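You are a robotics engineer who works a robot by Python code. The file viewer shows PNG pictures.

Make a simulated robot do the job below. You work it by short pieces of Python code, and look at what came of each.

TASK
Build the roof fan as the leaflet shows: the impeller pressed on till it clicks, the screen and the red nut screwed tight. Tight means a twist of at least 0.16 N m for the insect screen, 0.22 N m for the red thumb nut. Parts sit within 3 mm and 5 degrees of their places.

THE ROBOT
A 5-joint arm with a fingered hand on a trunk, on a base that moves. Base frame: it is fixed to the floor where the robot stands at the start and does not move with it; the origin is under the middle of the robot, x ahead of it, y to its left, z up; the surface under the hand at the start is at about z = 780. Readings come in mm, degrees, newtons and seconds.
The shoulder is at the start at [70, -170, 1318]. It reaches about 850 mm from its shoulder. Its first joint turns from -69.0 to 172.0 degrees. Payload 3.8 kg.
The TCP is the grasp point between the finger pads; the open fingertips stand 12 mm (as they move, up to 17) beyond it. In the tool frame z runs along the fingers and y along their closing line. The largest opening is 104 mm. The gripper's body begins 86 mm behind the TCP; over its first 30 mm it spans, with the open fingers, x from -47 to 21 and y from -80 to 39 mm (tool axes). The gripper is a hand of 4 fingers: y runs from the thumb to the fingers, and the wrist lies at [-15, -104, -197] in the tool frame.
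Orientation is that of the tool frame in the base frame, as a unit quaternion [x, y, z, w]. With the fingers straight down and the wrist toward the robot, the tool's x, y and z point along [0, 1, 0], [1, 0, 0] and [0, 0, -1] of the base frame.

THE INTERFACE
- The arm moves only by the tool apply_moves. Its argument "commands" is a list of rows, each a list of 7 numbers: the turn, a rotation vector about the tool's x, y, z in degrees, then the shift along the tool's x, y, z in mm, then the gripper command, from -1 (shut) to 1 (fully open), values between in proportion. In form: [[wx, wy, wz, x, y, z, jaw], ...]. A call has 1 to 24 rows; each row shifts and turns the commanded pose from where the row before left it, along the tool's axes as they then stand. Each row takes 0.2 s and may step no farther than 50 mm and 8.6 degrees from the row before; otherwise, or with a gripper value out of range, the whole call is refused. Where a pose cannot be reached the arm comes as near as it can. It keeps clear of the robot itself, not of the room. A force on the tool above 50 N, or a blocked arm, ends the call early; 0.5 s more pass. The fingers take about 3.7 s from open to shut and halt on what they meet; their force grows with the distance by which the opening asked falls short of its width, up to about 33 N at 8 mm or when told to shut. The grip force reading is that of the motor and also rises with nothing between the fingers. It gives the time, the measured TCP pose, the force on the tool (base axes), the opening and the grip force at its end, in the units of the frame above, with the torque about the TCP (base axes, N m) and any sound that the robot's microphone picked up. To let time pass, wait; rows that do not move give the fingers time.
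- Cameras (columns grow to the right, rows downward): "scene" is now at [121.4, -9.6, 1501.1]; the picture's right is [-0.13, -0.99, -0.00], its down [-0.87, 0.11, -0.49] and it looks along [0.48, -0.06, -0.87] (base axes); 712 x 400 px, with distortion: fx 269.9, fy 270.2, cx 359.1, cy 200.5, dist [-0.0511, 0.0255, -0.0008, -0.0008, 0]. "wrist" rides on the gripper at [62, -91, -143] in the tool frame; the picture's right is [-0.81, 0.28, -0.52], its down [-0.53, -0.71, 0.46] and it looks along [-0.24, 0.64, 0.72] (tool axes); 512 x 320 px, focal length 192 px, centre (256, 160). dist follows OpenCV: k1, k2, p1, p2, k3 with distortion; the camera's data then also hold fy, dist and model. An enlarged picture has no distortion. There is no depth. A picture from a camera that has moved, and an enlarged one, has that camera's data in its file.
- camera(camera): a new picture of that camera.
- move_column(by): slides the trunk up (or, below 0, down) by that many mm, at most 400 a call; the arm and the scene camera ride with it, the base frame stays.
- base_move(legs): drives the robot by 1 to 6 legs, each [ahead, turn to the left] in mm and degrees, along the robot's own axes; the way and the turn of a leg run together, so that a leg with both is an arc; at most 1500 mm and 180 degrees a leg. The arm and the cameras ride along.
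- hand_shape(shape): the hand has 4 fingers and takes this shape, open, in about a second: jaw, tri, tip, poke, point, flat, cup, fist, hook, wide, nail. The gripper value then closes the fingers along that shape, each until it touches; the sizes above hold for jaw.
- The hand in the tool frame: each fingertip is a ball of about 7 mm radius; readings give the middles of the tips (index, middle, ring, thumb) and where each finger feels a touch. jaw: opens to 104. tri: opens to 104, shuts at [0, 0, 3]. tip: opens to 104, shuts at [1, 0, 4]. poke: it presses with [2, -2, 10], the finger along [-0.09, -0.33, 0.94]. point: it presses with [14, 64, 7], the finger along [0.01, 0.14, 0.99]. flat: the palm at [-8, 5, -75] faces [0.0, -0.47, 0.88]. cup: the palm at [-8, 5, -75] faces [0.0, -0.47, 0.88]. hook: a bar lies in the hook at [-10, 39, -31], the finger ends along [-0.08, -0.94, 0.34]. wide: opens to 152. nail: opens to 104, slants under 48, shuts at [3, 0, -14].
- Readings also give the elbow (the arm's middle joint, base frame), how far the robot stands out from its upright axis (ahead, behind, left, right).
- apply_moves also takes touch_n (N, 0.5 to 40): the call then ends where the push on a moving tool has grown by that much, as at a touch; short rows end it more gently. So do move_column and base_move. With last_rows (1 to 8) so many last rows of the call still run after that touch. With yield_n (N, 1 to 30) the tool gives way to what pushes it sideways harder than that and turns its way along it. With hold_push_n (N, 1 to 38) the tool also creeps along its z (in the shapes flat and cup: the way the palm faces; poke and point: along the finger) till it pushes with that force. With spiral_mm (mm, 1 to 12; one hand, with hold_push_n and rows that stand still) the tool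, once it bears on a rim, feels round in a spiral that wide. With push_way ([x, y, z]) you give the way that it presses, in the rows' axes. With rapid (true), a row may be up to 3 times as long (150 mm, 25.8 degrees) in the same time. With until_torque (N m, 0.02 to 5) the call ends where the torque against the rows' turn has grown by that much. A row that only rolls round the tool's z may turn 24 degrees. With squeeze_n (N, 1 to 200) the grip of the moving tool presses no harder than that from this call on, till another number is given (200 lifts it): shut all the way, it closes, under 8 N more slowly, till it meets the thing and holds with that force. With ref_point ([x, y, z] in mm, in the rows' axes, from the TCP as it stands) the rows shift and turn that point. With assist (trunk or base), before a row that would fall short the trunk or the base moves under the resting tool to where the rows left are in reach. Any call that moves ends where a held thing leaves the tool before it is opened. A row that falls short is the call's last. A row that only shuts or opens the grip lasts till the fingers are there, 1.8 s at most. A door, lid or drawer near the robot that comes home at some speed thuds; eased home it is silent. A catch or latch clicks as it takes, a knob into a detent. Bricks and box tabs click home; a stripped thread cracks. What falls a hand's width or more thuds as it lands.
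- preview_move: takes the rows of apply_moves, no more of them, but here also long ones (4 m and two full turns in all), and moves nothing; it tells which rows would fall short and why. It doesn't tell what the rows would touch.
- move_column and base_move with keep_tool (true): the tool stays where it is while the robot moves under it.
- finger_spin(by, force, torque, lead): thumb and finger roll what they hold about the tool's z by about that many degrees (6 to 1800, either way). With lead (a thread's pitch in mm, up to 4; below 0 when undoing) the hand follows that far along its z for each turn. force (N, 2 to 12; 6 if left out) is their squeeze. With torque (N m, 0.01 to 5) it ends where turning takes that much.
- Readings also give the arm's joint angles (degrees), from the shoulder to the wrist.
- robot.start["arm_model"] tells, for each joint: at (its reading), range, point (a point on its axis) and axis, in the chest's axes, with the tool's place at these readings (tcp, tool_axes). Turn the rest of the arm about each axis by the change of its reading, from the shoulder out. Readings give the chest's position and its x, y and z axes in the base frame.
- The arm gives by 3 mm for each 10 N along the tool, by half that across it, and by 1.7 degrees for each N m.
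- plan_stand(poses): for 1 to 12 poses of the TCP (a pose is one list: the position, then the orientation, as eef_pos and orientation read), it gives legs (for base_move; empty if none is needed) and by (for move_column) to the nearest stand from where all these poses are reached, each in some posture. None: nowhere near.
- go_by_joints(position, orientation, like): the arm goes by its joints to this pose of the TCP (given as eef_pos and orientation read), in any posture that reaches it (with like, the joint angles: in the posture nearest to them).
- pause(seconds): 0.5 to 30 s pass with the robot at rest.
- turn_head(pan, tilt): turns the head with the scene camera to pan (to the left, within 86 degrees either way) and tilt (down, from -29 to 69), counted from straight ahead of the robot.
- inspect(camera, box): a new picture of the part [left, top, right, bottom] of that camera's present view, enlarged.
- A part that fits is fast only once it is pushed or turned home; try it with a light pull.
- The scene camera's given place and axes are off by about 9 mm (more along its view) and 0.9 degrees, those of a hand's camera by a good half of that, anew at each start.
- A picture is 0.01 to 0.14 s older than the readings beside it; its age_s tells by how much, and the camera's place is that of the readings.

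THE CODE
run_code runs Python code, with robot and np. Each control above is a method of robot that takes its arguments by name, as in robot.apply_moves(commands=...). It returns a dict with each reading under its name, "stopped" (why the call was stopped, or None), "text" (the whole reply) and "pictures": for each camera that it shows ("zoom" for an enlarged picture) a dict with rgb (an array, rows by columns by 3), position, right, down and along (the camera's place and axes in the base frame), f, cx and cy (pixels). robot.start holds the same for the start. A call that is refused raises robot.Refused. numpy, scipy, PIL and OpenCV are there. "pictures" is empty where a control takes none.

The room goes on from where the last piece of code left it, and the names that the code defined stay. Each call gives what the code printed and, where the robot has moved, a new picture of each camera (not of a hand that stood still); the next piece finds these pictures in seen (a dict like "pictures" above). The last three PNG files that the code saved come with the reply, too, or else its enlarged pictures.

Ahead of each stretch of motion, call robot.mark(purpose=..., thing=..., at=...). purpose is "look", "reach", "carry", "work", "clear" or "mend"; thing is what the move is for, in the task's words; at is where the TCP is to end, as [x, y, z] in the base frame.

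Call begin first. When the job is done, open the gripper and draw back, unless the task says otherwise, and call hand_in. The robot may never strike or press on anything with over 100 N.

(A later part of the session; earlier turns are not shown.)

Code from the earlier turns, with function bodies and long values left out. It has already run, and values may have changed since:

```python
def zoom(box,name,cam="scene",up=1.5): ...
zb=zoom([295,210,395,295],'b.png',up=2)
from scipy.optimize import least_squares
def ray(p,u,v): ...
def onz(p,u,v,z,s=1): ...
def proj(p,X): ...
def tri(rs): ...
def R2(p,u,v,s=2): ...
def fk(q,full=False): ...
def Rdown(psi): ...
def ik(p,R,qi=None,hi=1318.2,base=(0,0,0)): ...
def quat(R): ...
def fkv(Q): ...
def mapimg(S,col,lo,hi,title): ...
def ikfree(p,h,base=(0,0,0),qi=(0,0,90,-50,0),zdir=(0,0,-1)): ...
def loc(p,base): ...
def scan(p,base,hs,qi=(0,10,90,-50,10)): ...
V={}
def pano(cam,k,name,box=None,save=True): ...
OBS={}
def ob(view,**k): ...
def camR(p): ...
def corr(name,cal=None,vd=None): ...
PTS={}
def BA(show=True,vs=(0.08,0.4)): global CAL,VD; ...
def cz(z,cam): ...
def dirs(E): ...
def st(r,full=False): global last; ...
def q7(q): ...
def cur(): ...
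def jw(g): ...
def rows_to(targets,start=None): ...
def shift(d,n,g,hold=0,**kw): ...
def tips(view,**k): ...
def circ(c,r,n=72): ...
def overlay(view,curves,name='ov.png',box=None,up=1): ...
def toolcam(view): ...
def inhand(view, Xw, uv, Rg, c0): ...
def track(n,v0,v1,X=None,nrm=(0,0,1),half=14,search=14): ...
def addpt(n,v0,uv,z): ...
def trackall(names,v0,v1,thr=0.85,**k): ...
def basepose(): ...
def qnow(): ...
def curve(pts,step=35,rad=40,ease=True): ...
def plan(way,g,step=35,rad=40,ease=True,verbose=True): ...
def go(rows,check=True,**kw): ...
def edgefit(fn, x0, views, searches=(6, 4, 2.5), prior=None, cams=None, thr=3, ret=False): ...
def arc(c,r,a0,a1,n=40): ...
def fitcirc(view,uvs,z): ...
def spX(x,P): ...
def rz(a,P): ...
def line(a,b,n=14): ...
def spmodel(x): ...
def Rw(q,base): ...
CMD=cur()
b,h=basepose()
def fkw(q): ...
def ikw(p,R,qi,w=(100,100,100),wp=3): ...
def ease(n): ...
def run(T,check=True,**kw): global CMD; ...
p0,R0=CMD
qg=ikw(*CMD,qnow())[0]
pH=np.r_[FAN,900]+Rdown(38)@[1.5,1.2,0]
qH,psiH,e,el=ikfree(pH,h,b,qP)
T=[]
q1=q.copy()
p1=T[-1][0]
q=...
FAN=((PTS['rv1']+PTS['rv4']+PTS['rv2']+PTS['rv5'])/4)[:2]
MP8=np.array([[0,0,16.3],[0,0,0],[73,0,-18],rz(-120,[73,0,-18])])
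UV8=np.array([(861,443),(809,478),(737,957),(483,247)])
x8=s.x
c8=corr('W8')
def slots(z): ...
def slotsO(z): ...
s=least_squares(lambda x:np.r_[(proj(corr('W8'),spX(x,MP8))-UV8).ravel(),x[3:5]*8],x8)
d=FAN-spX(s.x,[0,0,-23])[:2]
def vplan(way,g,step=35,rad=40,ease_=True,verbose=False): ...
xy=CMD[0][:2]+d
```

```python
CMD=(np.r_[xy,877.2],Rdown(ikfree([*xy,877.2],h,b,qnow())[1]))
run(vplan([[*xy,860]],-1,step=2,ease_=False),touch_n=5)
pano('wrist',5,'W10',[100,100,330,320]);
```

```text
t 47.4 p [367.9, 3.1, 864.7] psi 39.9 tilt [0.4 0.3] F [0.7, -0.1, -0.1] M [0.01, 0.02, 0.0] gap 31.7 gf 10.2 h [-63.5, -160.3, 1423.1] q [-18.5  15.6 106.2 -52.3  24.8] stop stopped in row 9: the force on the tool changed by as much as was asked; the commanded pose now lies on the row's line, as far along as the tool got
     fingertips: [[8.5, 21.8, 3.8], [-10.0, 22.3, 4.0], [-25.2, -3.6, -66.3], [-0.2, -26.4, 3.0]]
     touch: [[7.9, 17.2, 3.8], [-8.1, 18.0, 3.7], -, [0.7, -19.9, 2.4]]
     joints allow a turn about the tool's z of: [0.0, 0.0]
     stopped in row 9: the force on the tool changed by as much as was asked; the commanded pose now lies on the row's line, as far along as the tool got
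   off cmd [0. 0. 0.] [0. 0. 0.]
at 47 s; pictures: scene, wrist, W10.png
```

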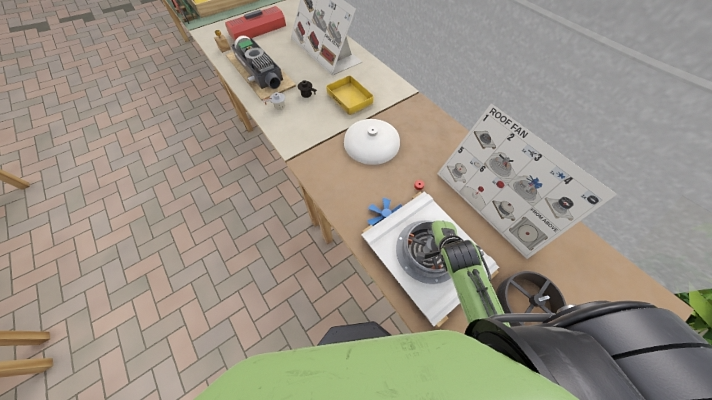

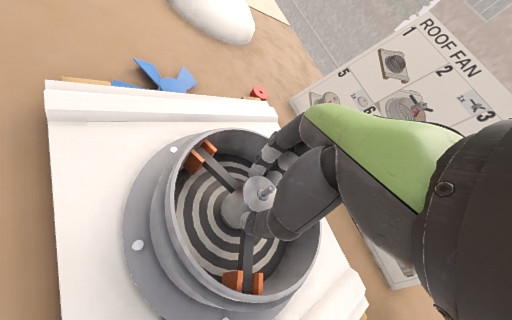

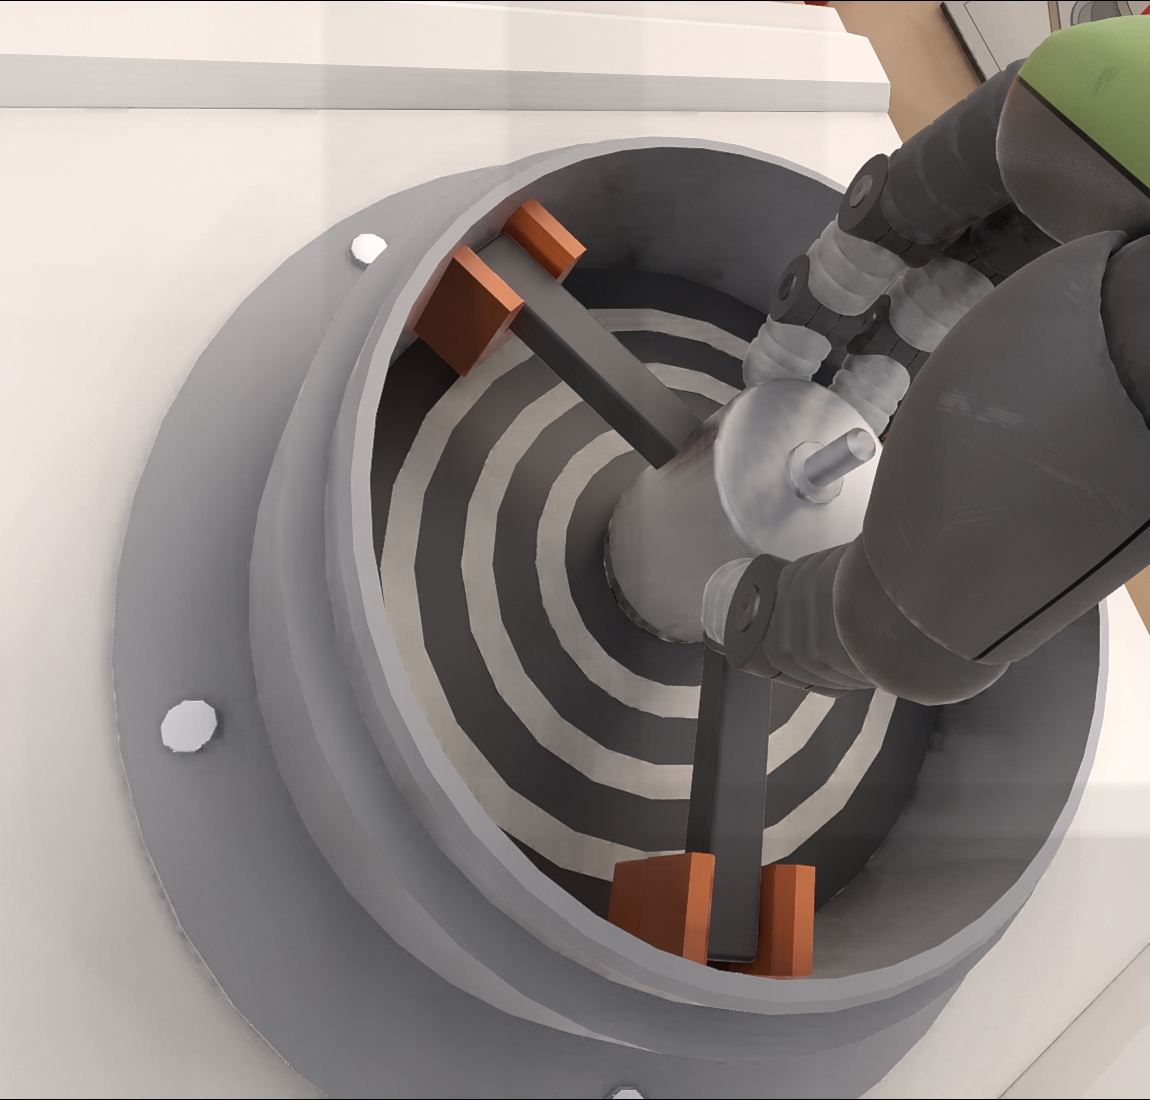

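```python
CMD=(np.r_[xy,864.2],Rdown(ikfree([*xy,864.2],h,b,qnow())[1]))
robot.mark(purpose='clear',thing='motor spider',at=[*xy,915])
run([(*CMD,jw(52))]+vplan([[*xy,915]],jw(52),step=18))
pano('wrist',5,'W11',[100,60,330,320])
for z in(806,810,814,818,822):
    print(z,fitcirc('W6l',[(71,875),(160,937),(230,913),(120,810),(200,783),(90,915)],z),fitcirc('W5',[(667,389),(704,425),(628,430),(640,398),(694,400)],z),fitcirc(cz(zb,'scene'),np.array([(12,490),(80,429),(65,545),(30,448),(112,438),(105,530)])/2,z),fitcirc('W4',[(470,137),(521,178),(424,170),(440,143),(505,150)],z))
```

```text
t 49.8 p [369.1, 2.8, 914.6] psi 37.6 tilt [0.5 0.4] F [0.4, 0.3, -0.6] M [0.01, 0.02, -0.01] gap 51.6 gf 0.0 h [-63.5, -160.1, 1423.1] q [-19.2  18.  116.6 -62.4  28.8] stop None
     fingertips: [[8.7, 33.9, 3.7], [-8.1, 33.0, 4.2], [-25.3, -7.6, -54.5], [-0.4, -34.5, 2.9]]
     joints allow a turn about the tool's z of: [0.0, 0.0]
   off cmd [ 2.5 -0.5 -0.4] [ 0.4 -0.5  0.2]
806 [366.07 186.44  16.91] [367.51 186.13  17.37] [366.8  186.26  17.22] [367.24 186.69  16.95]
810 [366.69 184.88  16.64] [365.75 184.8   17.19] [365.42 185.2   17.13] [365.67 184.34  16.74]
814 [367.3  183.33  16.38] [363.99 183.47  17.01] [364.05 184.14  17.03] [364.1  182.    16.52]
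818 [367.92 181.77  16.11] [362.23 182.14  16.82] [362.67 183.08  16.93] [362.52 179.65  16.31]
822 [368.54 180.21  15.85] [360.46 180.82  16.64] [361.3  182.02  16.84] [360.95 177.3   16.09]
at 50 s; pictures: scene, wrist, W11.png
```

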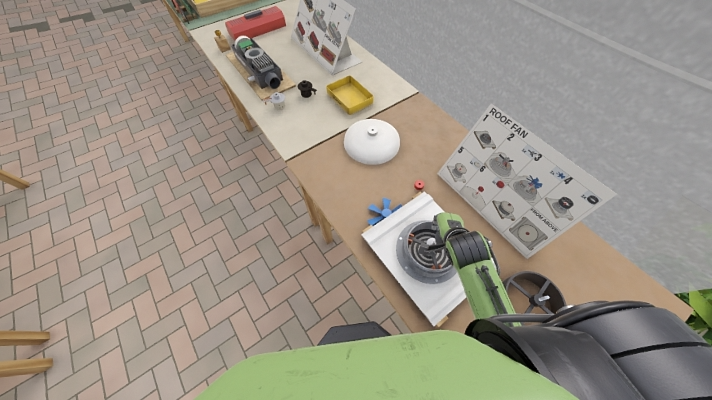

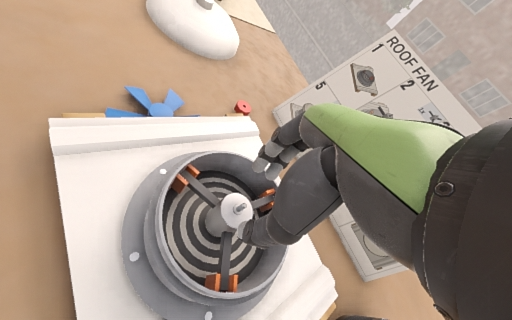

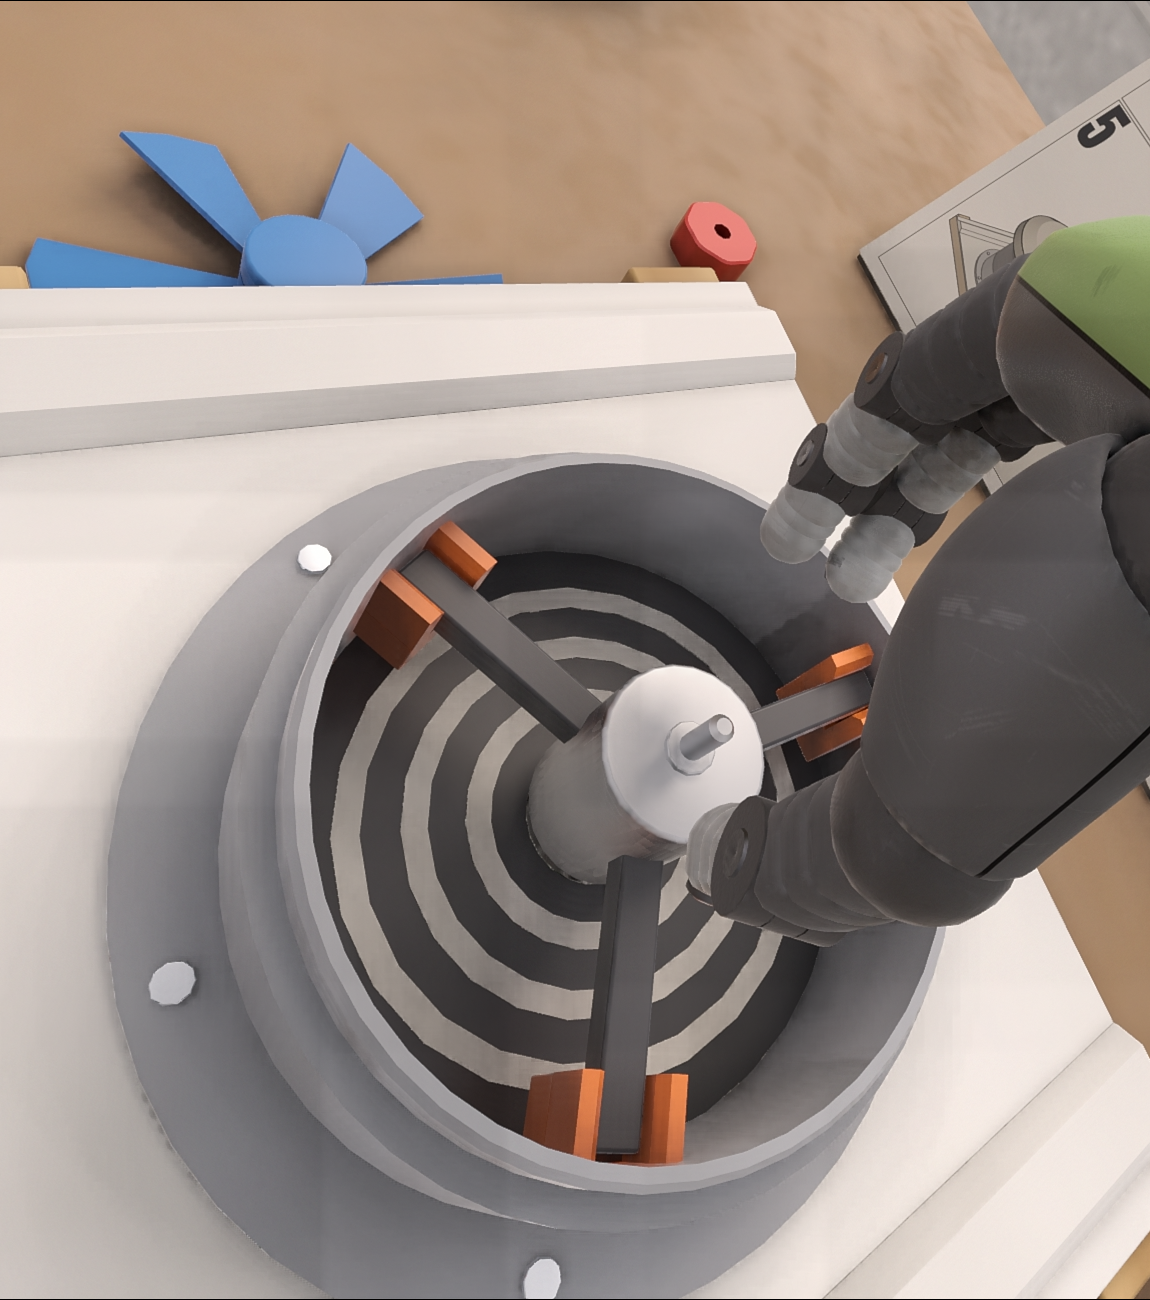

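```python
del OBS['imp']
ob('W11',rv3=(314,557),rv2=(172,983),rv1=(543,1279),shBL=(746,282),leafBL=(860,250),nut=(723,231),sh2=(722,727),mt2=(683,757))
ob('W10',rv2=(188,726),shBL=(834,7),sh2=(861,443),mt2=(809,478),leafBL=(946,2))
tips('W11',ix=(792,532),mi=(859,571))
BA(show=['rv1','rv2','rv3','rv4','rv5','sh2','mt2','nut','stud','cap'],vs=(0.1,0.7))
b,h=basepose()
for p in([383,219,818],[400,285,818],[384,251,805]): print(p,scan(p,b,[1423,1390,1360]))
for th in(40.3,32,25,18):
    for p in([466,-303,856],[466,-303,900],[466,-303,965],[420,-150,965]): print(th,p,scan(p,(b[0],b[1],th),[1480,1423,1390,1360]))
```

```text
scene [  1.     0.3   -0.45  -7.8   -7.87 -13.59   0.04] sd [0.09 0.09 0.08 1.11 1.27 1.83 0.22]
wrist [-0.06  0.38  0.37 -1.32  0.56 -2.02  0.06] sd [0.09 0.09 0.08 0.66 0.51 0.88 0.22]
S0 30 med 0.44 [ 0.   -0.01 -0.03 -0.05 -0.27  0.13] []
S0r 8 med 0.5 [-0.   -0.02  0.02 -0.11 -0.02 -0.04] []
S1 7 med 0.72 [ 0.01 -0.01  0.02 -0.03  0.02  0.1 ] [('arm2', 4.1)]
S2 17 med 0.42 [ 0.03 -0.01 -0.03  0.03 -0.24 -0.14] []
S3 19 med 0.42 [ 0.02 -0.02 -0.02 -0.12 -0.07 -0.12] []
S4 20 med 0.95 [-0.    0.01  0.03  0.16  0.34  0.08] []
S5 13 med 0.84 [-0.03  0.03  0.02 -0.05  0.14 -0.05] []
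S8 3 med 0.37 [-0.01  0.03 -0.02  0.11  0.02 -0.  ] []
W0 13 med 0.89 [ 0.01 -0.02 -0.05 -0.16 -0.05 -0.08] [('spkB', 3.1)]
W0r 3 med 0.84 [-0.02 -0.01  0.01 -0.01  0.04 -0.01] []
W1 12 med 0.5 [ 0.01  0.    0.02 -0.    0.66  0.11] []
W10 5 med 0.25 [ 0.03 -0.   -0.02  0.65  0.19  0.1 ] [('leafBL', 3.7)]
W11 10 med 0.78 [-0.06 -0.07  0.04 -1.    0.01  0.53] []
W2 8 med 0.3 [-0.06  0.02 -0.02  0.34 -0.98 -0.08] [('mtop', 3.1)]
W3 5 med 0.54 [ 0.07  0.02  0.    0.   -0.09 -0.06] []
W4 15 med 0.51 [0.03 0.03 0.01 0.55 0.09 0.42] []
W5 10 med 0.74 [ 0.01  0.05  0.02 -0.16 -0.21  0.16] []
W6 5 med 0.13 [-0.02  0.02 -0.03  0.21  0.51 -0.34] []
W6l 1 med 0.18 [-0.01 -0.03 -0.03 -0.25  0.29 -0.14] []
W7 2 med 0.14 [ 0.01 -0.    0.01  0.02 -0.24 -0.08] []
W8 6 med 0.65 [ 0.   -0.    0.05 -0.22 -0.19 -0.55] []
  stud [ 466.9 -303.7  898.4] [0.5 0.5 1.1]
  rv1 [313.1 -76.2 818.6] [0.6 0.5 1.7]
  rv2 [274.   10.5 818.9] [0.5 0.4 1.5]
  rv3 [329.5  87.4 819.7] [0.4 0.5 1.1]
  nut [546.3 192.5 798. ] [1.2 1.  1.6]
  cap [564.  465.3 853.4] [3.4 3.5 4.7]
  rv4 [423.9  77.7 820.2] [0.5 0.6 1.5]
  rv5 [462.7  -9.  820.3] [0.7 1.  1.5]
  sh2 [369.7   1.8 883.9] [1.7 0.4 2.4]
  mt2 [363.9   0.7 874.1] [1.7 0.4 2.6]
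[383, 219, 818] ['1423:[16, -1, 62, -41, -1] psi55', '1390:[14, -1, 71, -48, -1] psi55', '1360:[14, -1, 78, -55, -1] psi55']
[400, 285, 818] ['1423:[33, -2, 34, -30, -3] psi58', '1390:[28, -2, 49, -41, -3] psi58', '1360:[26, -2, 58, -48, -4] psi59']
[384, 251, 805] ['1423:[23, -2, 47, -34, -3] psi57', '1390:[20, -2, 59, -43, -3] psi58', '1360:[19, -2, 67, -50, -3] psi58']
40.3 [466, -303, 856] ['1480:[-23, 35, 83, -35, 60] psi1', '1423:[-28, 41, 98, -50, 73] psi-6', '1390:[-27, 42, 105, -66, 84] psi-19', '1360:[-16, 37, 106, -96, 104] psi-54']
40.3 [466, -303, 900] ['1480:[-27, 39, 94, -46, 69] psi-3', '1423:[-25, 42, 107, -74, 89] psi-27']
40.3 [466, -303, 965] ['1480:[-23, 41, 107, -81, 93] psi-35']
40.3 [420, -150, 965] ['1480:[-20, 25, 114, -62, 40] psi14', '1423:[-19, 28, 124, -76, 47] psi9', '1390:[-16, 29, 130, -85, 50] psi5', '1360:[-13, 30, 134, -94, 53] psi1']
32 [466, -303, 856] ['1480:[-14, 27, 82, -39, 47] psi-1', '1423:[-18, 32, 96, -53, 56] psi-7', '1390:[-18, 34, 103, -62, 62] psi-12', '1360:[-18, 36, 109, -71, 68] psi-18']
32 [466, -303, 900] ['1480:[-17, 31, 93, -50, 54] psi-5', '1423:[-18, 35, 105, -65, 64] psi-14', '1390:[-17, 36, 111, -76, 70] psi-21', '1360:[-14, 37, 115, -87, 76] psi-30']
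32 [466, -303, 965] ['1480:[-18, 35, 107, -68, 66] psi-16', '1423:[-14, 37, 116, -88, 76] psi-30', '1390:[-10, 37, 119, -101, 82] psi-40', '1360:[-5, 37, 121, -112, 86] psi-49']
32 [420, -150, 965] ['1480:[-13, 14, 111, -63, 23] psi16', '1423:[-11, 16, 121, -76, 26] psi13', '1390:[-9, 17, 126, -83, 28] psi11', '1360:[-6, 17, 131, -91, 29] psi9']
25 [466, -303, 856] ['1480:[-8, 21, 80, -41, 36] psi-2', '1423:[-10, 24, 94, -53, 42] psi-6', '1390:[-11, 26, 101, -61, 46] psi-9', '1360:[-11, 28, 107, -68, 49] psi-12']
25 [466, -303, 900] ['1480:[-10, 23, 91, -51, 41] psi-5', '1423:[-11, 27, 103, -64, 47] psi-10', '1390:[-10, 28, 109, -72, 51] psi-13', '1360:[-9, 30, 114, -80, 54] psi-17']
25 [466, -303, 965] ['1480:[-11, 27, 105, -66, 48] psi-11', '1423:[-9, 30, 114, -80, 54] psi-18', '1390:[-6, 31, 119, -89, 58] psi-22', '1360:[-3, 31, 122, -98, 60] psi-27']
25 [420, -150, 965] ['1480:[-8, 6, 108, -64, 10] psi18', '1423:[-6, 7, 118, -75, 11] psi17', '1390:[-4, 7, 123, -82, 11] psi16', '1360:[-2, 7, 127, -89, 12] psi15']
18 [466, -303, 856] ['1480:[-2, 15, 77, -41, 25] psi-1', '1423:[-4, 17, 91, -53, 29] psi-4', '1390:[-5, 18, 98, -60, 31] psi-5', '1360:[-4, 19, 104, -67, 33] psi-7']
18 [466, -303, 900] ['1480:[-4, 16, 88, -51, 28] psi-3', '1423:[-5, 18, 100, -63, 32] psi-6', '1390:[-4, 20, 106, -70, 34] psi-8', '1360:[-3, 21, 111, -77, 36] psi-10']
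18 [466, -303, 965] ['1480:[-5, 19, 102, -64, 32] psi-7', '1423:[-3, 21, 112, -77, 36] psi-10', '1390:[-1, 22, 116, -85, 38] psi-13', '1360:[1, 22, 120, -92, 39] psi-15']
18 [420, -150, 965] ['1480:[-4, -2, 105, -64, -3] psi20', '1423:[-2, -2, 115, -75, -4] psi20', '1390:[0, -2, 119, -82, -4] psi20', '1360:[2, -2, 123, -89, -4] psi21']
at 50 s; pictures: none, as the robot has not moved
```

```python
del OBS['mt2']
IMP=np.array([366.5,185.8])
psi=55.5;tgt=np.r_[IMP+[0.5,2.5],0]-Rdown(psi)@[-0.4,-34.5,0]-[1.5,0,0]
robot.mark(purpose='reach',thing='impeller',at=[tgt[0],tgt[1],818])
run(vplan([[tgt[0],tgt[1],905],[tgt[0],tgt[1],830]],jw(52),step=28,rad=60))
pano('wrist',5,'W12',[120,100,340,320]);pano('scene',6,'S12',[345,170,450,260]);
```

```text
t 52.6 p [386.5, 217.5, 830.0] psi 55.4 tilt [ 0.1 -0. ] F [-0.1, 0.0, 0.2] M [-0.05, -0.01, 0.03] gap 51.6 gf 0.0 h [-63.4, -160.1, 1423.1] q [ 15.2  -0.2  65.3 -43.3  -0.5] stop None
     fingertips: [[8.7, 33.9, 3.7], [-8.1, 33.0, 4.2], [-25.3, -7.6, -54.5], [-0.4, -34.5, 2.9]]
     joints allow a turn about the tool's z of: [0.0, 0.0]
   off cmd [1.8 0.5 0. ] [-0.  -0.1  0. ]
at 53 s; pictures: scene, wrist, W12.png, S12.png
```

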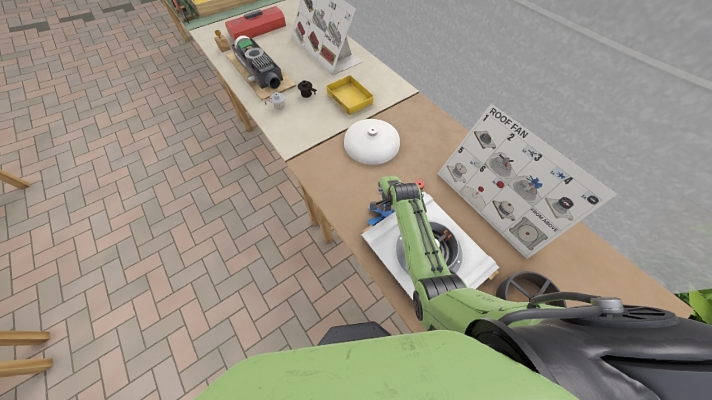

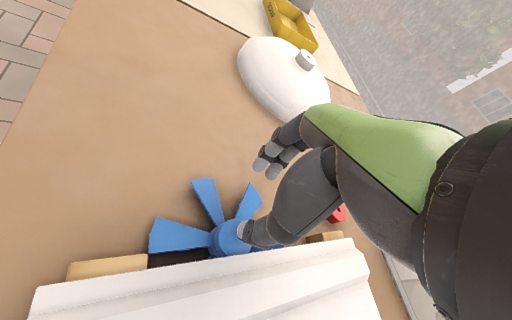

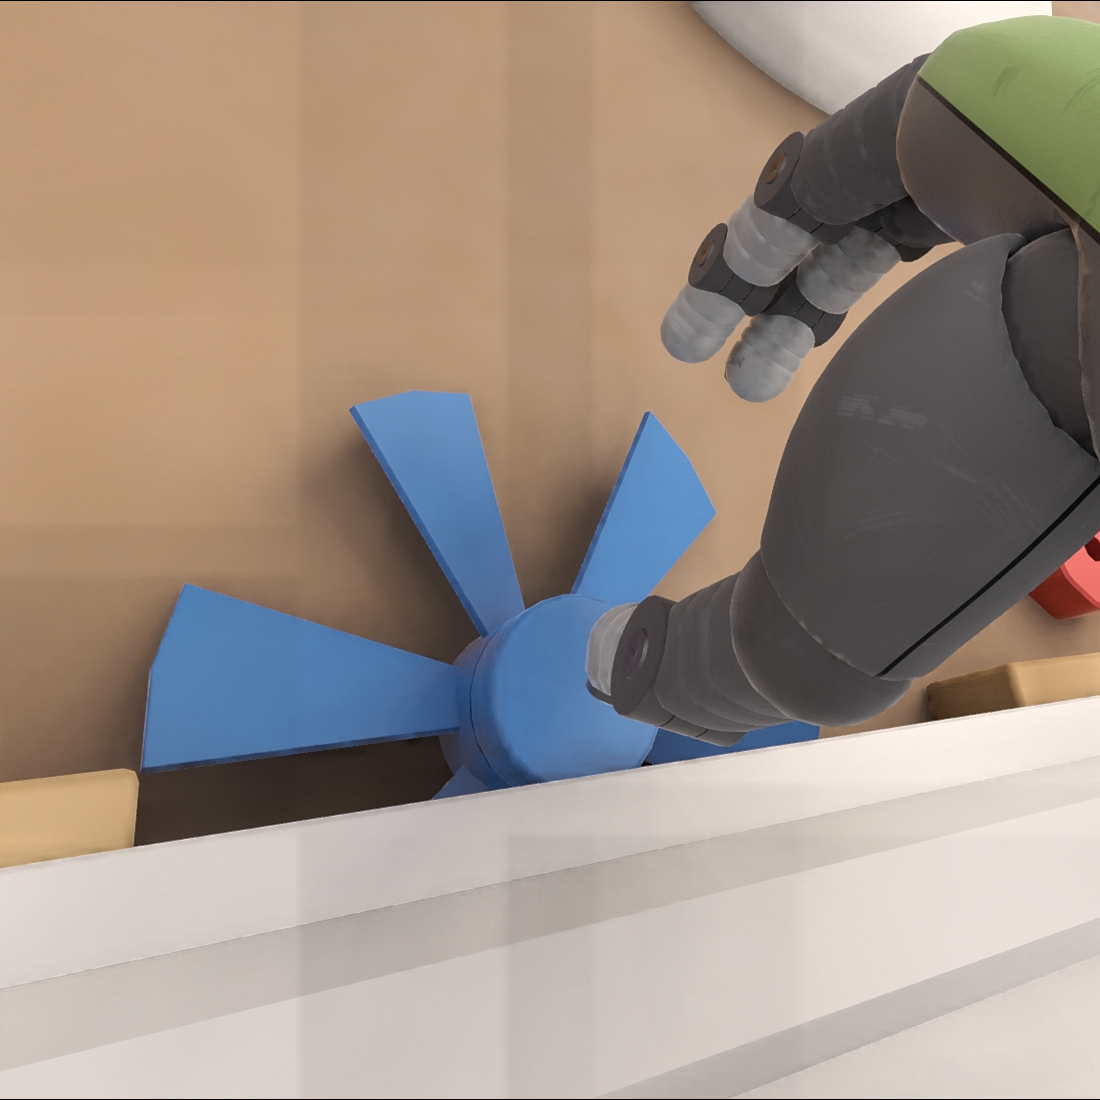

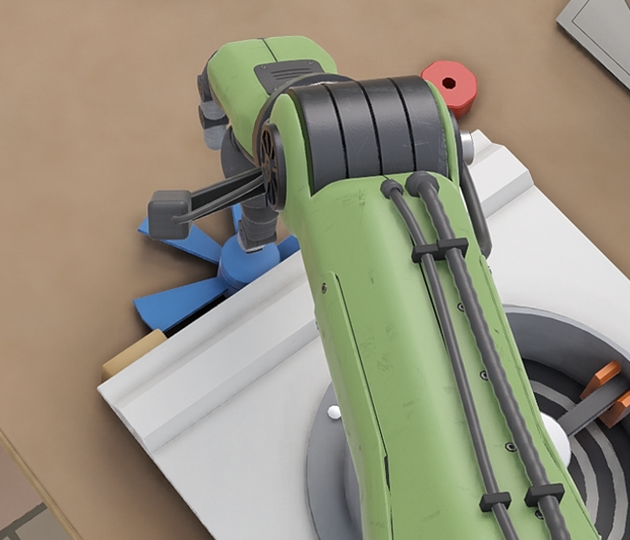

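```python
pano('wrist',5,'W12c',[230,30,335,125],save=False)
print(fitcirc('W12',[(488,690),(570,597),(657,735),(515,760),(510,622)],808))
r=run(vplan([[tgt[0],tgt[1],813]],jw(52),step=2.5,ease_=False),touch_n=2.5)
z0=CMD[0][2]
assert r['stopped'] and z0<822
CMD=(np.r_[tgt[:2],z0],Rdown(ikfree([*tgt[:2],z0],h,b,qnow())[1]))
end=CMD[0]+70*np.array([np.cos(np.radians(76)),np.sin(np.radians(76)),0])
robot.mark(purpose='work',thing='impeller',at=end.tolist())
T=vplan([end],jw(52),step=7)
run([(*CMD,jw(52))]*2+T,hold_push_n=3)
pano('wrist',5,'W13',[120,100,340,320]);
```

```text
[366.01 186.42  16.91]
t 54.4 p [385.6, 218.9, 820.5] psi 55.4 tilt [0. 0.] F [-0.8, -0.4, 0.2] M [0.0, 0.03, 0.0] gap 51.7 gf 0.1 h [-63.6, -160.2, 1423.1] q [ 15.9  -0.3  62.1 -40.9  -0.5] stop stopped in row 7: the force on the tool changed by as much as was asked; the commanded pose now lies on the row's line, as far along as the tool got
     fingertips: [[8.7, 33.9, 3.7], [-8.1, 33.0, 4.2], [-25.3, -7.6, -54.5], [-0.4, -34.5, 2.9]]
     touch: [-, -, -, [3.6, -37.9, 12.2]]
     joints allow a turn about the tool's z of: [0.0, 0.0]
     stopped in row 7: the force on the tool changed by as much as was asked; the commanded pose now lies on the row's line, as far along as the tool got
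   off cmd [0. 0. 0.] [0. 0. 0.]
t 57.7 p [402.7, 285.3, 820.0] psi 58.7 tilt [0.3 0.2] F [-0.1, -0.4, 3.0] M [-0.1, 0.06, 0.03] gap 50.7 gf 0.0 h [-63.9, -160.6, 1423.1] q [ 33.   -2.2  34.1 -30.   -3.2] stop None
     fingertips: [[8.7, 33.9, 3.7], [-8.1, 33.0, 4.2], [-25.3, -7.6, -54.5], [-0.3, -32.7, 3.0]]
     touch: [-, -, -, [4.2, -36.6, 12.0]]
     joints allow a turn about the tool's z of: [0.0, 0.0]
   off cmd [0. 0. 0.] [0. 0. 0.]
at 58 s; pictures: scene, wrist, W13.png
```

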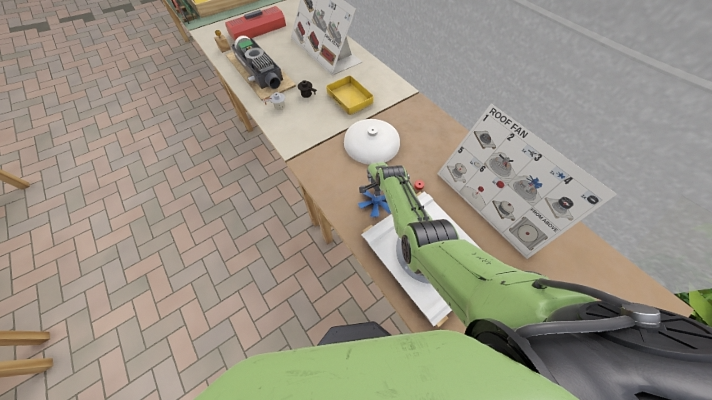

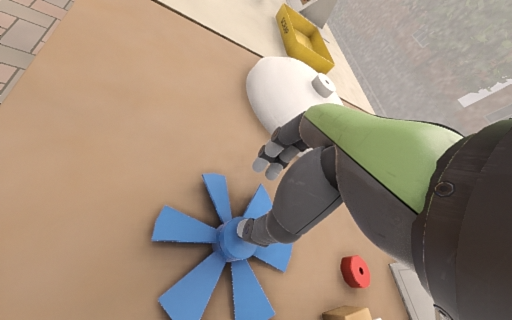

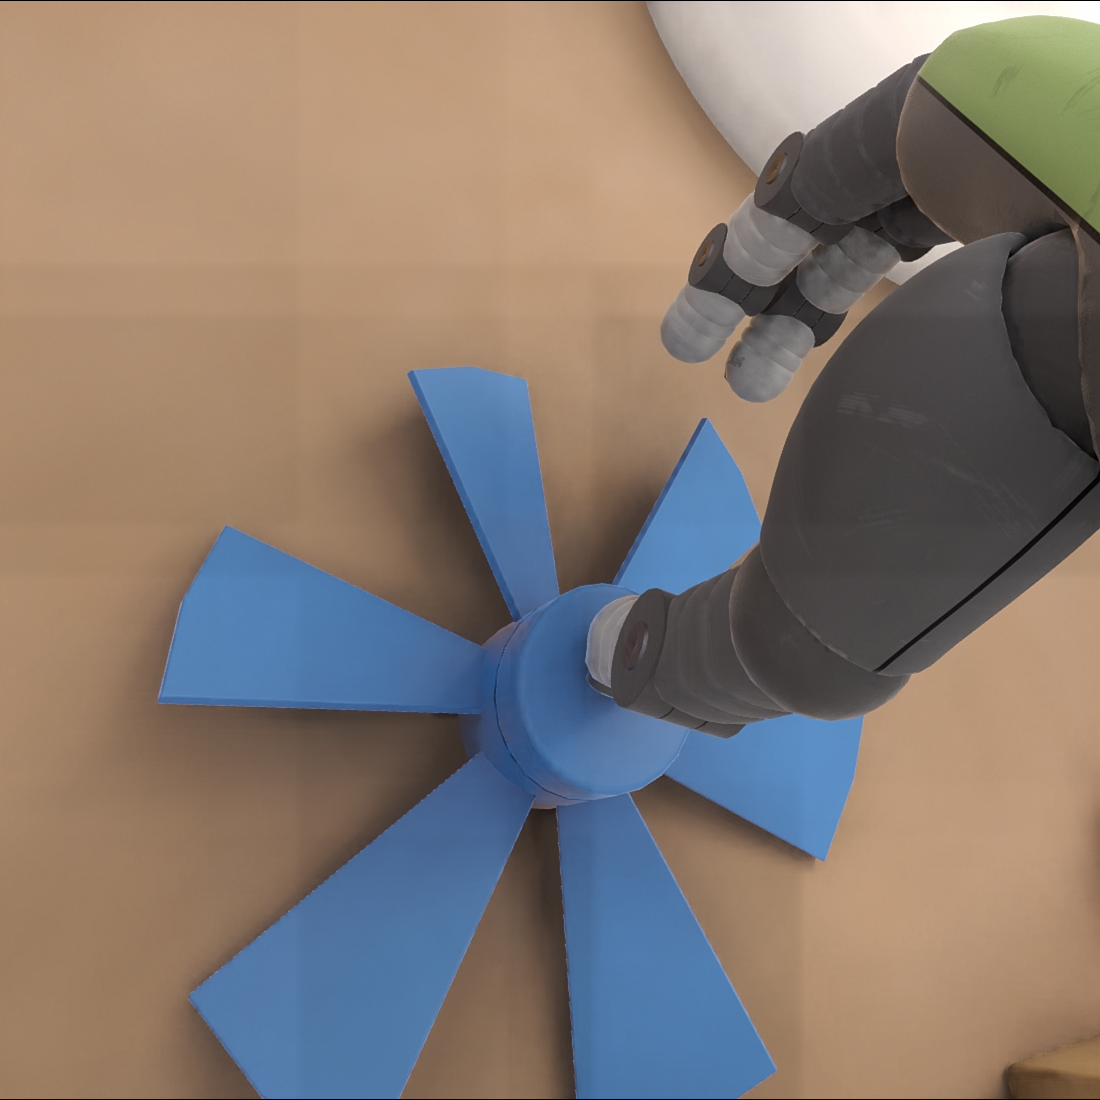

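```python
c13=corr('W13');c12=corr('W12');c11=corr('W11')
hub=fitcirc('W13',[(513,690),(598,585),(688,735),(540,762),(535,612),(610,795),(662,774)],808);print(hub)
print('tip hi',tri([ray(c12,354,406),ray(c11,122,132)]),'tip lo',tri([ray(c12,469,394),ray(c11,217,147)]))
def oncyl(c,uv,cen,r):
    o,d=ray(c,*uv);oo=o[:2]-cen[:2];A=d[:2]@d[:2];B=oo@d[:2];Cc=oo@oo-r*r;t=(-B-np.sqrt(B*B-A*Cc))/A;return o+t*d
def pol(P,cen): d=P[:2]-cen[:2];return np.round([np.linalg.norm(d),np.degrees(np.arctan2(d[1],d[0]))%360,P[2]],1)
for uv in[(483,706),(483,647),(482,753),(533,795),(557,806),(628,793)]: print('root',uv,pol(oncyl(c13,uv,hub,17),hub))
for uv,z in[((160,698),798),((227,526),783),((190,997),783),((776,1069),798),((412,371),798),((527,379),783),((706,418),798),((824,859),783)]: print('tip',uv,pol(onz(c13,*uv,z),hub))
print('seam',pol(oncyl(c13,(496,690),hub,17),hub),'bottom',pol(oncyl(c13,(463,725),hub,17),hub))
```

```text
[384.46 253.15  17.19]
tip hi (array([336.65, 247.17, 794.86]), [0.08, 0.08]) tip lo (array([367.03, 254.77, 780.65]), [0.0, 0.0])
root (483, 706) [ 17.  176.8 794.3]
root (483, 647) [ 17.  135.4 785.2]
root (482, 753) [ 17. 201. 789.]
root (533, 795) [ 17.  236.9 793.3]
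root (557, 806) [ 17.  261.2 787.9]
root (628, 793) [ 17.  264.  812.5]
tip (160, 698) [ 67.4 172.7 798. ]
tip (227, 526) [ 67.1 145.9 783. ]
tip (190, 997) [ 67.2 206.6 783. ]
tip (776, 1069) [ 67.3 292.5 798. ]
tip (412, 371) [ 67.  112.7 798. ]
tip (527, 379) [ 68.1  85.3 783. ]
tip (706, 418) [ 67.   52.5 798. ]
tip (824, 859) [ 68.7 326.8 783. ]
seam [ 17.  171.3 800.2] bottom [ 17.  182.6 784.3]
at 58 s; pictures: none, as the robot has not moved
```

```python
def setcmd(p):
    global CMD
    b,h=basepose();CMD=(np.array(p,float),Rdown(ikfree(p,h,b,qnow())[1]))
setcmd([end[0],end[1],819.2])
gxy=end[:2]+hub[:2]-cur()[0][:2]+(Rdown(57.5)@[0.6,1.0,0])[:2]
robot.mark(purpose='reach',thing='impeller',at=[*gxy,807])
r=run(vplan([[*end[:2],825],[*gxy,825],[*gxy,807.2]],(jw(52),jw(46)),step=7,rad=6),touch_n=4)
if not r['stopped']: run([(*CMD,-1)]*3,squeeze_n=8)
pano('wrist',5,'W14',[150,110,330,300]);
```

```text
t 60.8 p [384.2, 255.3, 806.7] psi 58.6 tilt [0.3 0.2] F [-0.6, 0.3, -0.1] M [0.03, 0.02, 0.01] gap 46.7 gf 0.0 h [-63.5, -160.0, 1423.1] q [ 24.3  -2.   46.2 -33.2  -3.5] stop None
     fingertips: [[9.1, 29.9, 4.2], [-7.7, 31.5, 4.8], [-25.3, -7.6, -54.5], [0.2, -31.4, 3.2]]
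     joints allow a turn about the tool's z of: [0.0, 0.0]
   off cmd [ 0.8  1.4 -0.5] [ 0.2 -0.3  0.3]
t 62.7 p [384.2, 255.3, 806.9] psi 58.6 tilt [0.3 0.2] F [-0.6, -0.3, -0.4] M [-0.02, 0.05, -0.03] gap 25.0 gf 7.7 h [-63.5, -160.1, 1423.1] q [ 24.3  -2.   46.3 -33.3  -3.5] stop None
     mean force: [-0.11, -0.06, 0.2]
     fingertips: [[9.1, 18.0, 4.0], [-9.3, 20.8, 3.8], [-25.4, -6.9, -62.7], [-0.6, -23.3, 3.7]]
     touch: [[7.2, 14.0, 3.0], [-5.7, 15.1, 5.5], -, [0.0, -17.8, 3.5]]
     joints allow a turn about the tool's z of: [0.0, 0.0]
   off cmd [ 0.8  1.4 -0.3] [ 0.2 -0.3  0.3]
at 63 s; pictures: scene, wrist, W14.png
```

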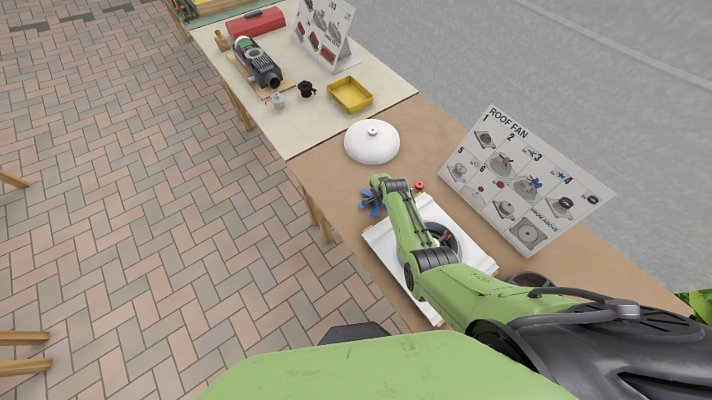

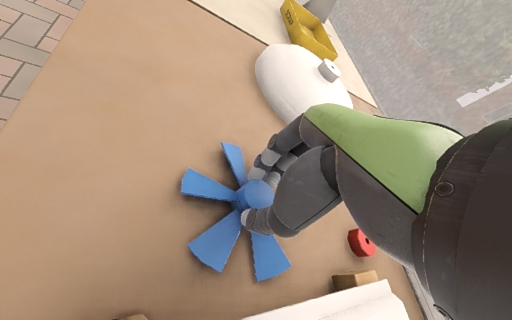

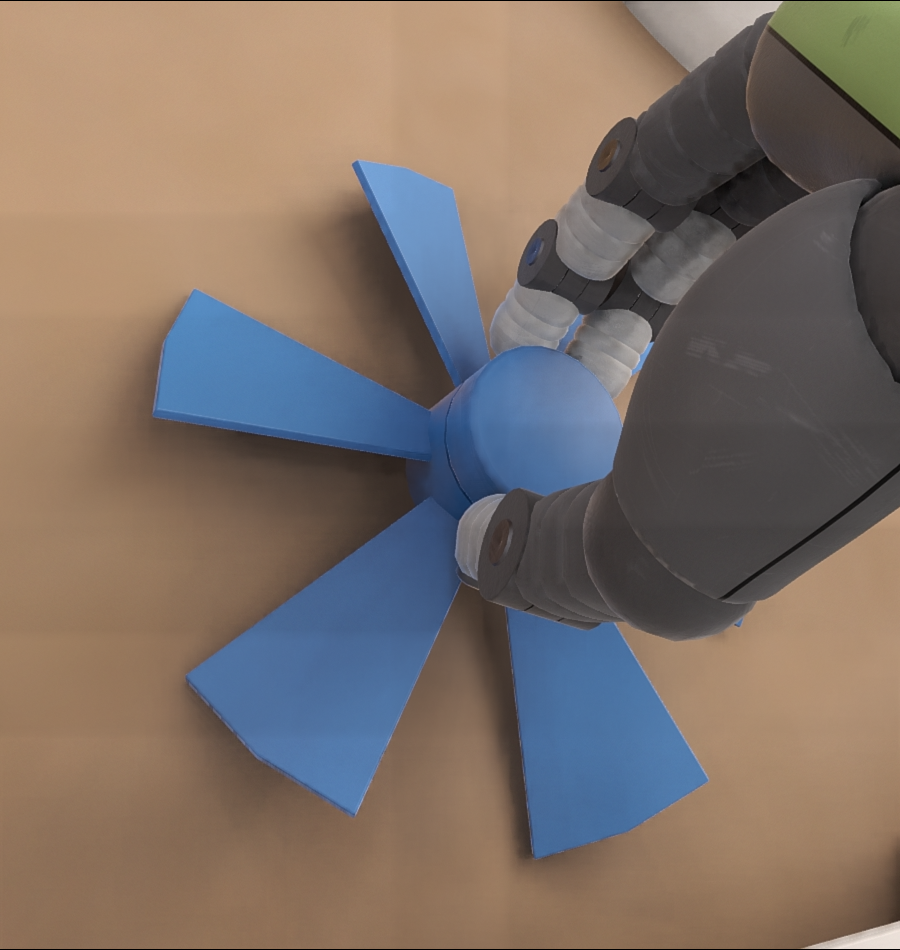

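```python
pano('wrist',5,'W14c',[245,35,350,125],save=False);pano('wrist',5,'W14n',[320,215,420,300],save=False)
hxy=FAN+(Rdown(37)@[0.5,1.3,0])[:2]-[1.5,1.0]
robot.mark(purpose='carry',thing='impeller',at=[*hxy,900])
run(vplan([[*gxy,930],[*hxy,930],[*hxy,922]],-1,step=24,rad=75))
pano('wrist',5,'W15',[100,90,330,320]);pano('scene',6,'S15',[385,205,480,290]);
```

```text
t 66.5 p [368.0, 1.9, 920.1] psi 36.9 tilt [0.3 0.3] F [-0.6, 0.1, -0.8] M [0.01, 0.01, 0.01] gap 25.0 gf 8.3 h [-63.5, -160.1, 1423.1] q [-19.2  18.5 117.9 -64.2  29.8] stop None
     fingertips: [[9.1, 18.0, 4.0], [-9.3, 20.8, 3.8], [-25.0, -3.4, -65.4], [-0.6, -23.3, 3.7]]
     touch: [[6.7, 13.5, 3.7], [-7.0, 15.3, 4.1], -, [0.4, -18.7, 2.6]]
     joints allow a turn about the tool's z of: [0.0, 0.0]
   off cmd [ 0.4  1.  -1.9] [ 0.3 -0.3  0.1]
at 66 s; pictures: scene, wrist, W15.png, S15.png
```

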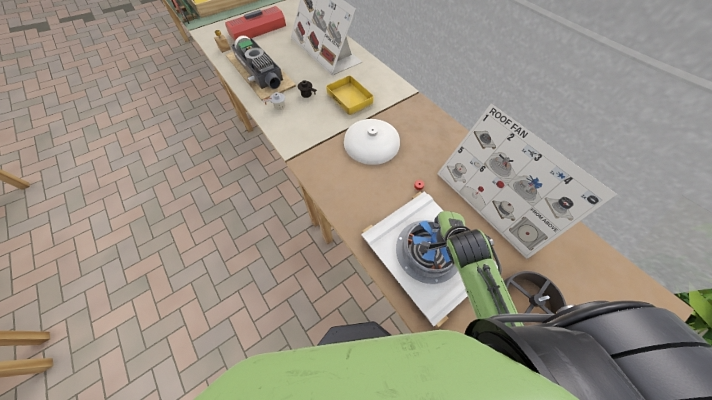

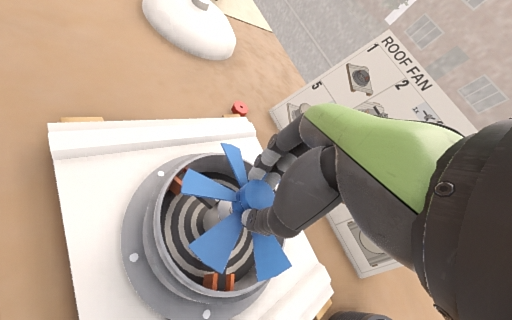

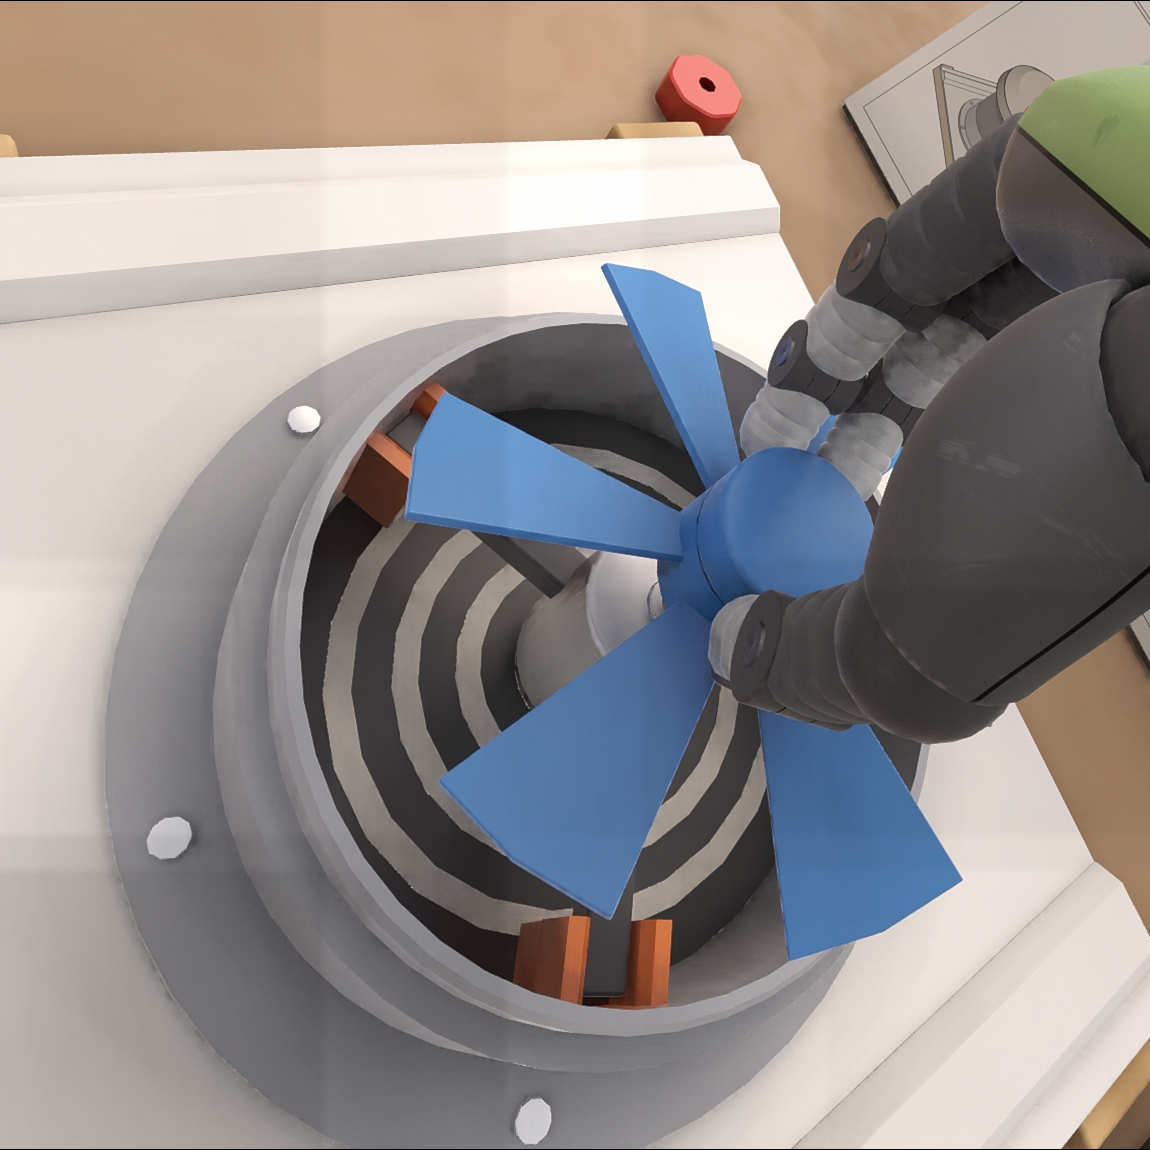

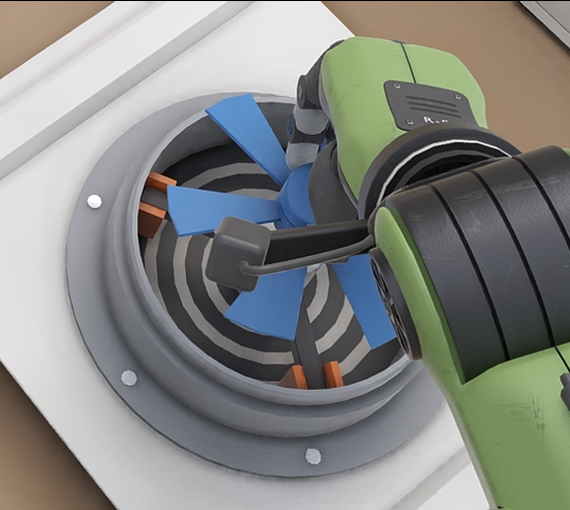

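```python
trackall(['rv3','rv2','rv1','shBL','leafBL','nut'],'W11','W15');trackall(['rv3','rv2','rv1'],'S8','S15')
ob('W15',rv1=(534,1120))
import io,contextlib
def BAq(show):
    s=io.StringIO()
    with contextlib.redirect_stdout(s): BA(show=show,vs=(0.1,0.7))
    L=s.getvalue().split('\n');print('\n'.join(l for l in L if l.startswith(('  ','scene','wrist')) or any(l.startswith(v+' ') for v in list(V)[-3:])))
BAq(['rv1','rv2','rv3'])
mt=fitcirc('W11',[(602,740),(677,666),(763,765),(625,812),(745,705),(620,690)],870.3);print('motor',mt,onz(corr('W11'),722,727,886.5))
print('motor now',edgefit(lambda x,v:[arc([x[0],x[1],870.3],20,160,215,14),arc([x[0],x[1],872],6,150,210,6)],mt[:2],['W15'],prior=[1,1]))
zt=920.1+1.3
hb=fitcirc('W15',[(722,520),(780,448),(873,535),(745,462),(845,480),(745,577)],zt);print('hub',hb)
tp=[onz(corr('W15'),*uv,zt-12) for uv in[(606,264),(406,512),(612,917),(962,879)]];print(np.array(tp),(tp[0]+tp[3])/2,tp[0]+tp[2]-tp[1],tp[1]+tp[3]-tp[2])
overlay('W15',[circ([*mt[:2],870.3],20),circ([*mt[:2],872],6,24),circ([*hb[:2],zt],17),circ([*hb[:2],zt-28],17)],box=[540,420,900,720],up=2.5)
```

```text
W11 -> W15 5 ['rv3', 'rv2', 'shBL', 'leafBL', 'nut']
S8 -> S15 3 ['rv3', 'rv2', 'rv1']
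scene [  0.99   0.31  -0.46  -7.83  -7.91 -13.65   0.03] sd [0.09 0.09 0.08 1.1  1.26 1.82 0.22]
wrist [-0.06  0.38  0.37 -1.32  0.58 -2.08  0.07] sd [0.08 0.09 0.08 0.66 0.51 0.87 0.22]
S15 3 med 0.3 [-0.02  0.03 -0.02  0.12  0.05 -0.03] []
W15 6 med 0.79 [-0.02  0.02  0.02  0.3   0.16 -0.49] []
  rv1 [313.  -76.1 818.7] [0.5 0.5 1.6]
  rv2 [274.1  10.6 818.6] [0.4 0.4 1.5]
  rv3 [329.5  87.5 819.7] [0.4 0.5 1.1]
motor [367.52   1.32  19.66] [367.95   1.72 886.5 ]
edgefit [367.73   1.54] n 13 med 0.24
motor now [367.73   1.54]
hub [369.93   0.4   16.63]
[[368.82  68.13 909.4 ]
 [310.26  33.77 909.4 ]
 [312.07 -35.33 909.4 ]
 [372.29 -68.66 909.4 ]] [370.56  -0.26 909.4 ] [370.63  -0.97 909.4 ] [370.48   0.45 909.4 ]
at 66 s; pictures: ov.png
```

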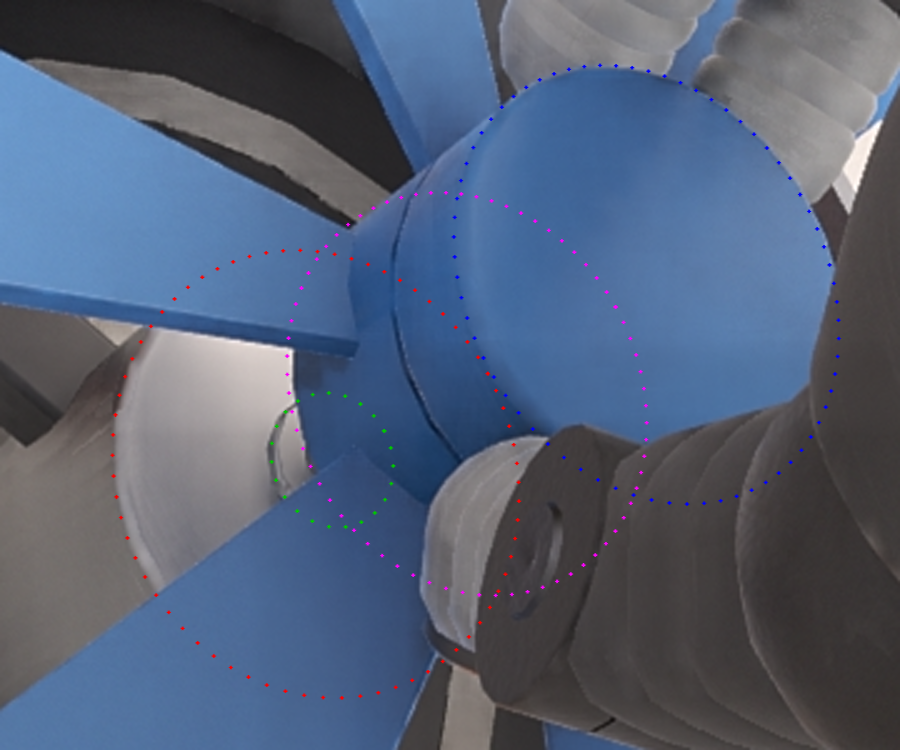

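```python
hxy=hxy+[-1.9,1.3]
r=run(vplan([[*hxy,918],[*hxy,896]],-1,step=2,rad=1.5,ease_=False),touch_n=3.5)
pano('wrist',5,'W16',[150,110,330,300]);
```

```text
t 70.0 p [367.1, 3.0, 897.1] psi 38.4 tilt [0.2 0.4] F [1.4, 1.3, -0.1] M [0.03, -0.02, 0.03] gap 25.7 gf 7.8 h [-63.3, -160.1, 1423.0] q [-19.2  17.1 113.2 -59.   27.4] stop stopped in row 14: the force on the tool changed by as much as was asked; the commanded pose now lies on the row's line, as far along as the tool got
     fingertips: [[9.1, 18.0, 4.0], [-9.3, 20.8, 3.8], [-25.0, -3.4, -65.4], [-0.6, -23.3, 3.7]]
     touch: [[7.1, 13.1, 3.7], [-7.0, 14.6, 3.8], -, [-0.2, -17.0, 3.2]]
     joints allow a turn about the tool's z of: [0.0, 0.0]
     heard: snap
     stopped in row 14: the force on the tool changed by as much as was asked; the commanded pose now lies on the row's line, as far along as the tool got
   off cmd [0. 0. 0.] [0. 0. 0.]
at 70 s; pictures: scene, wrist, W16.png
```

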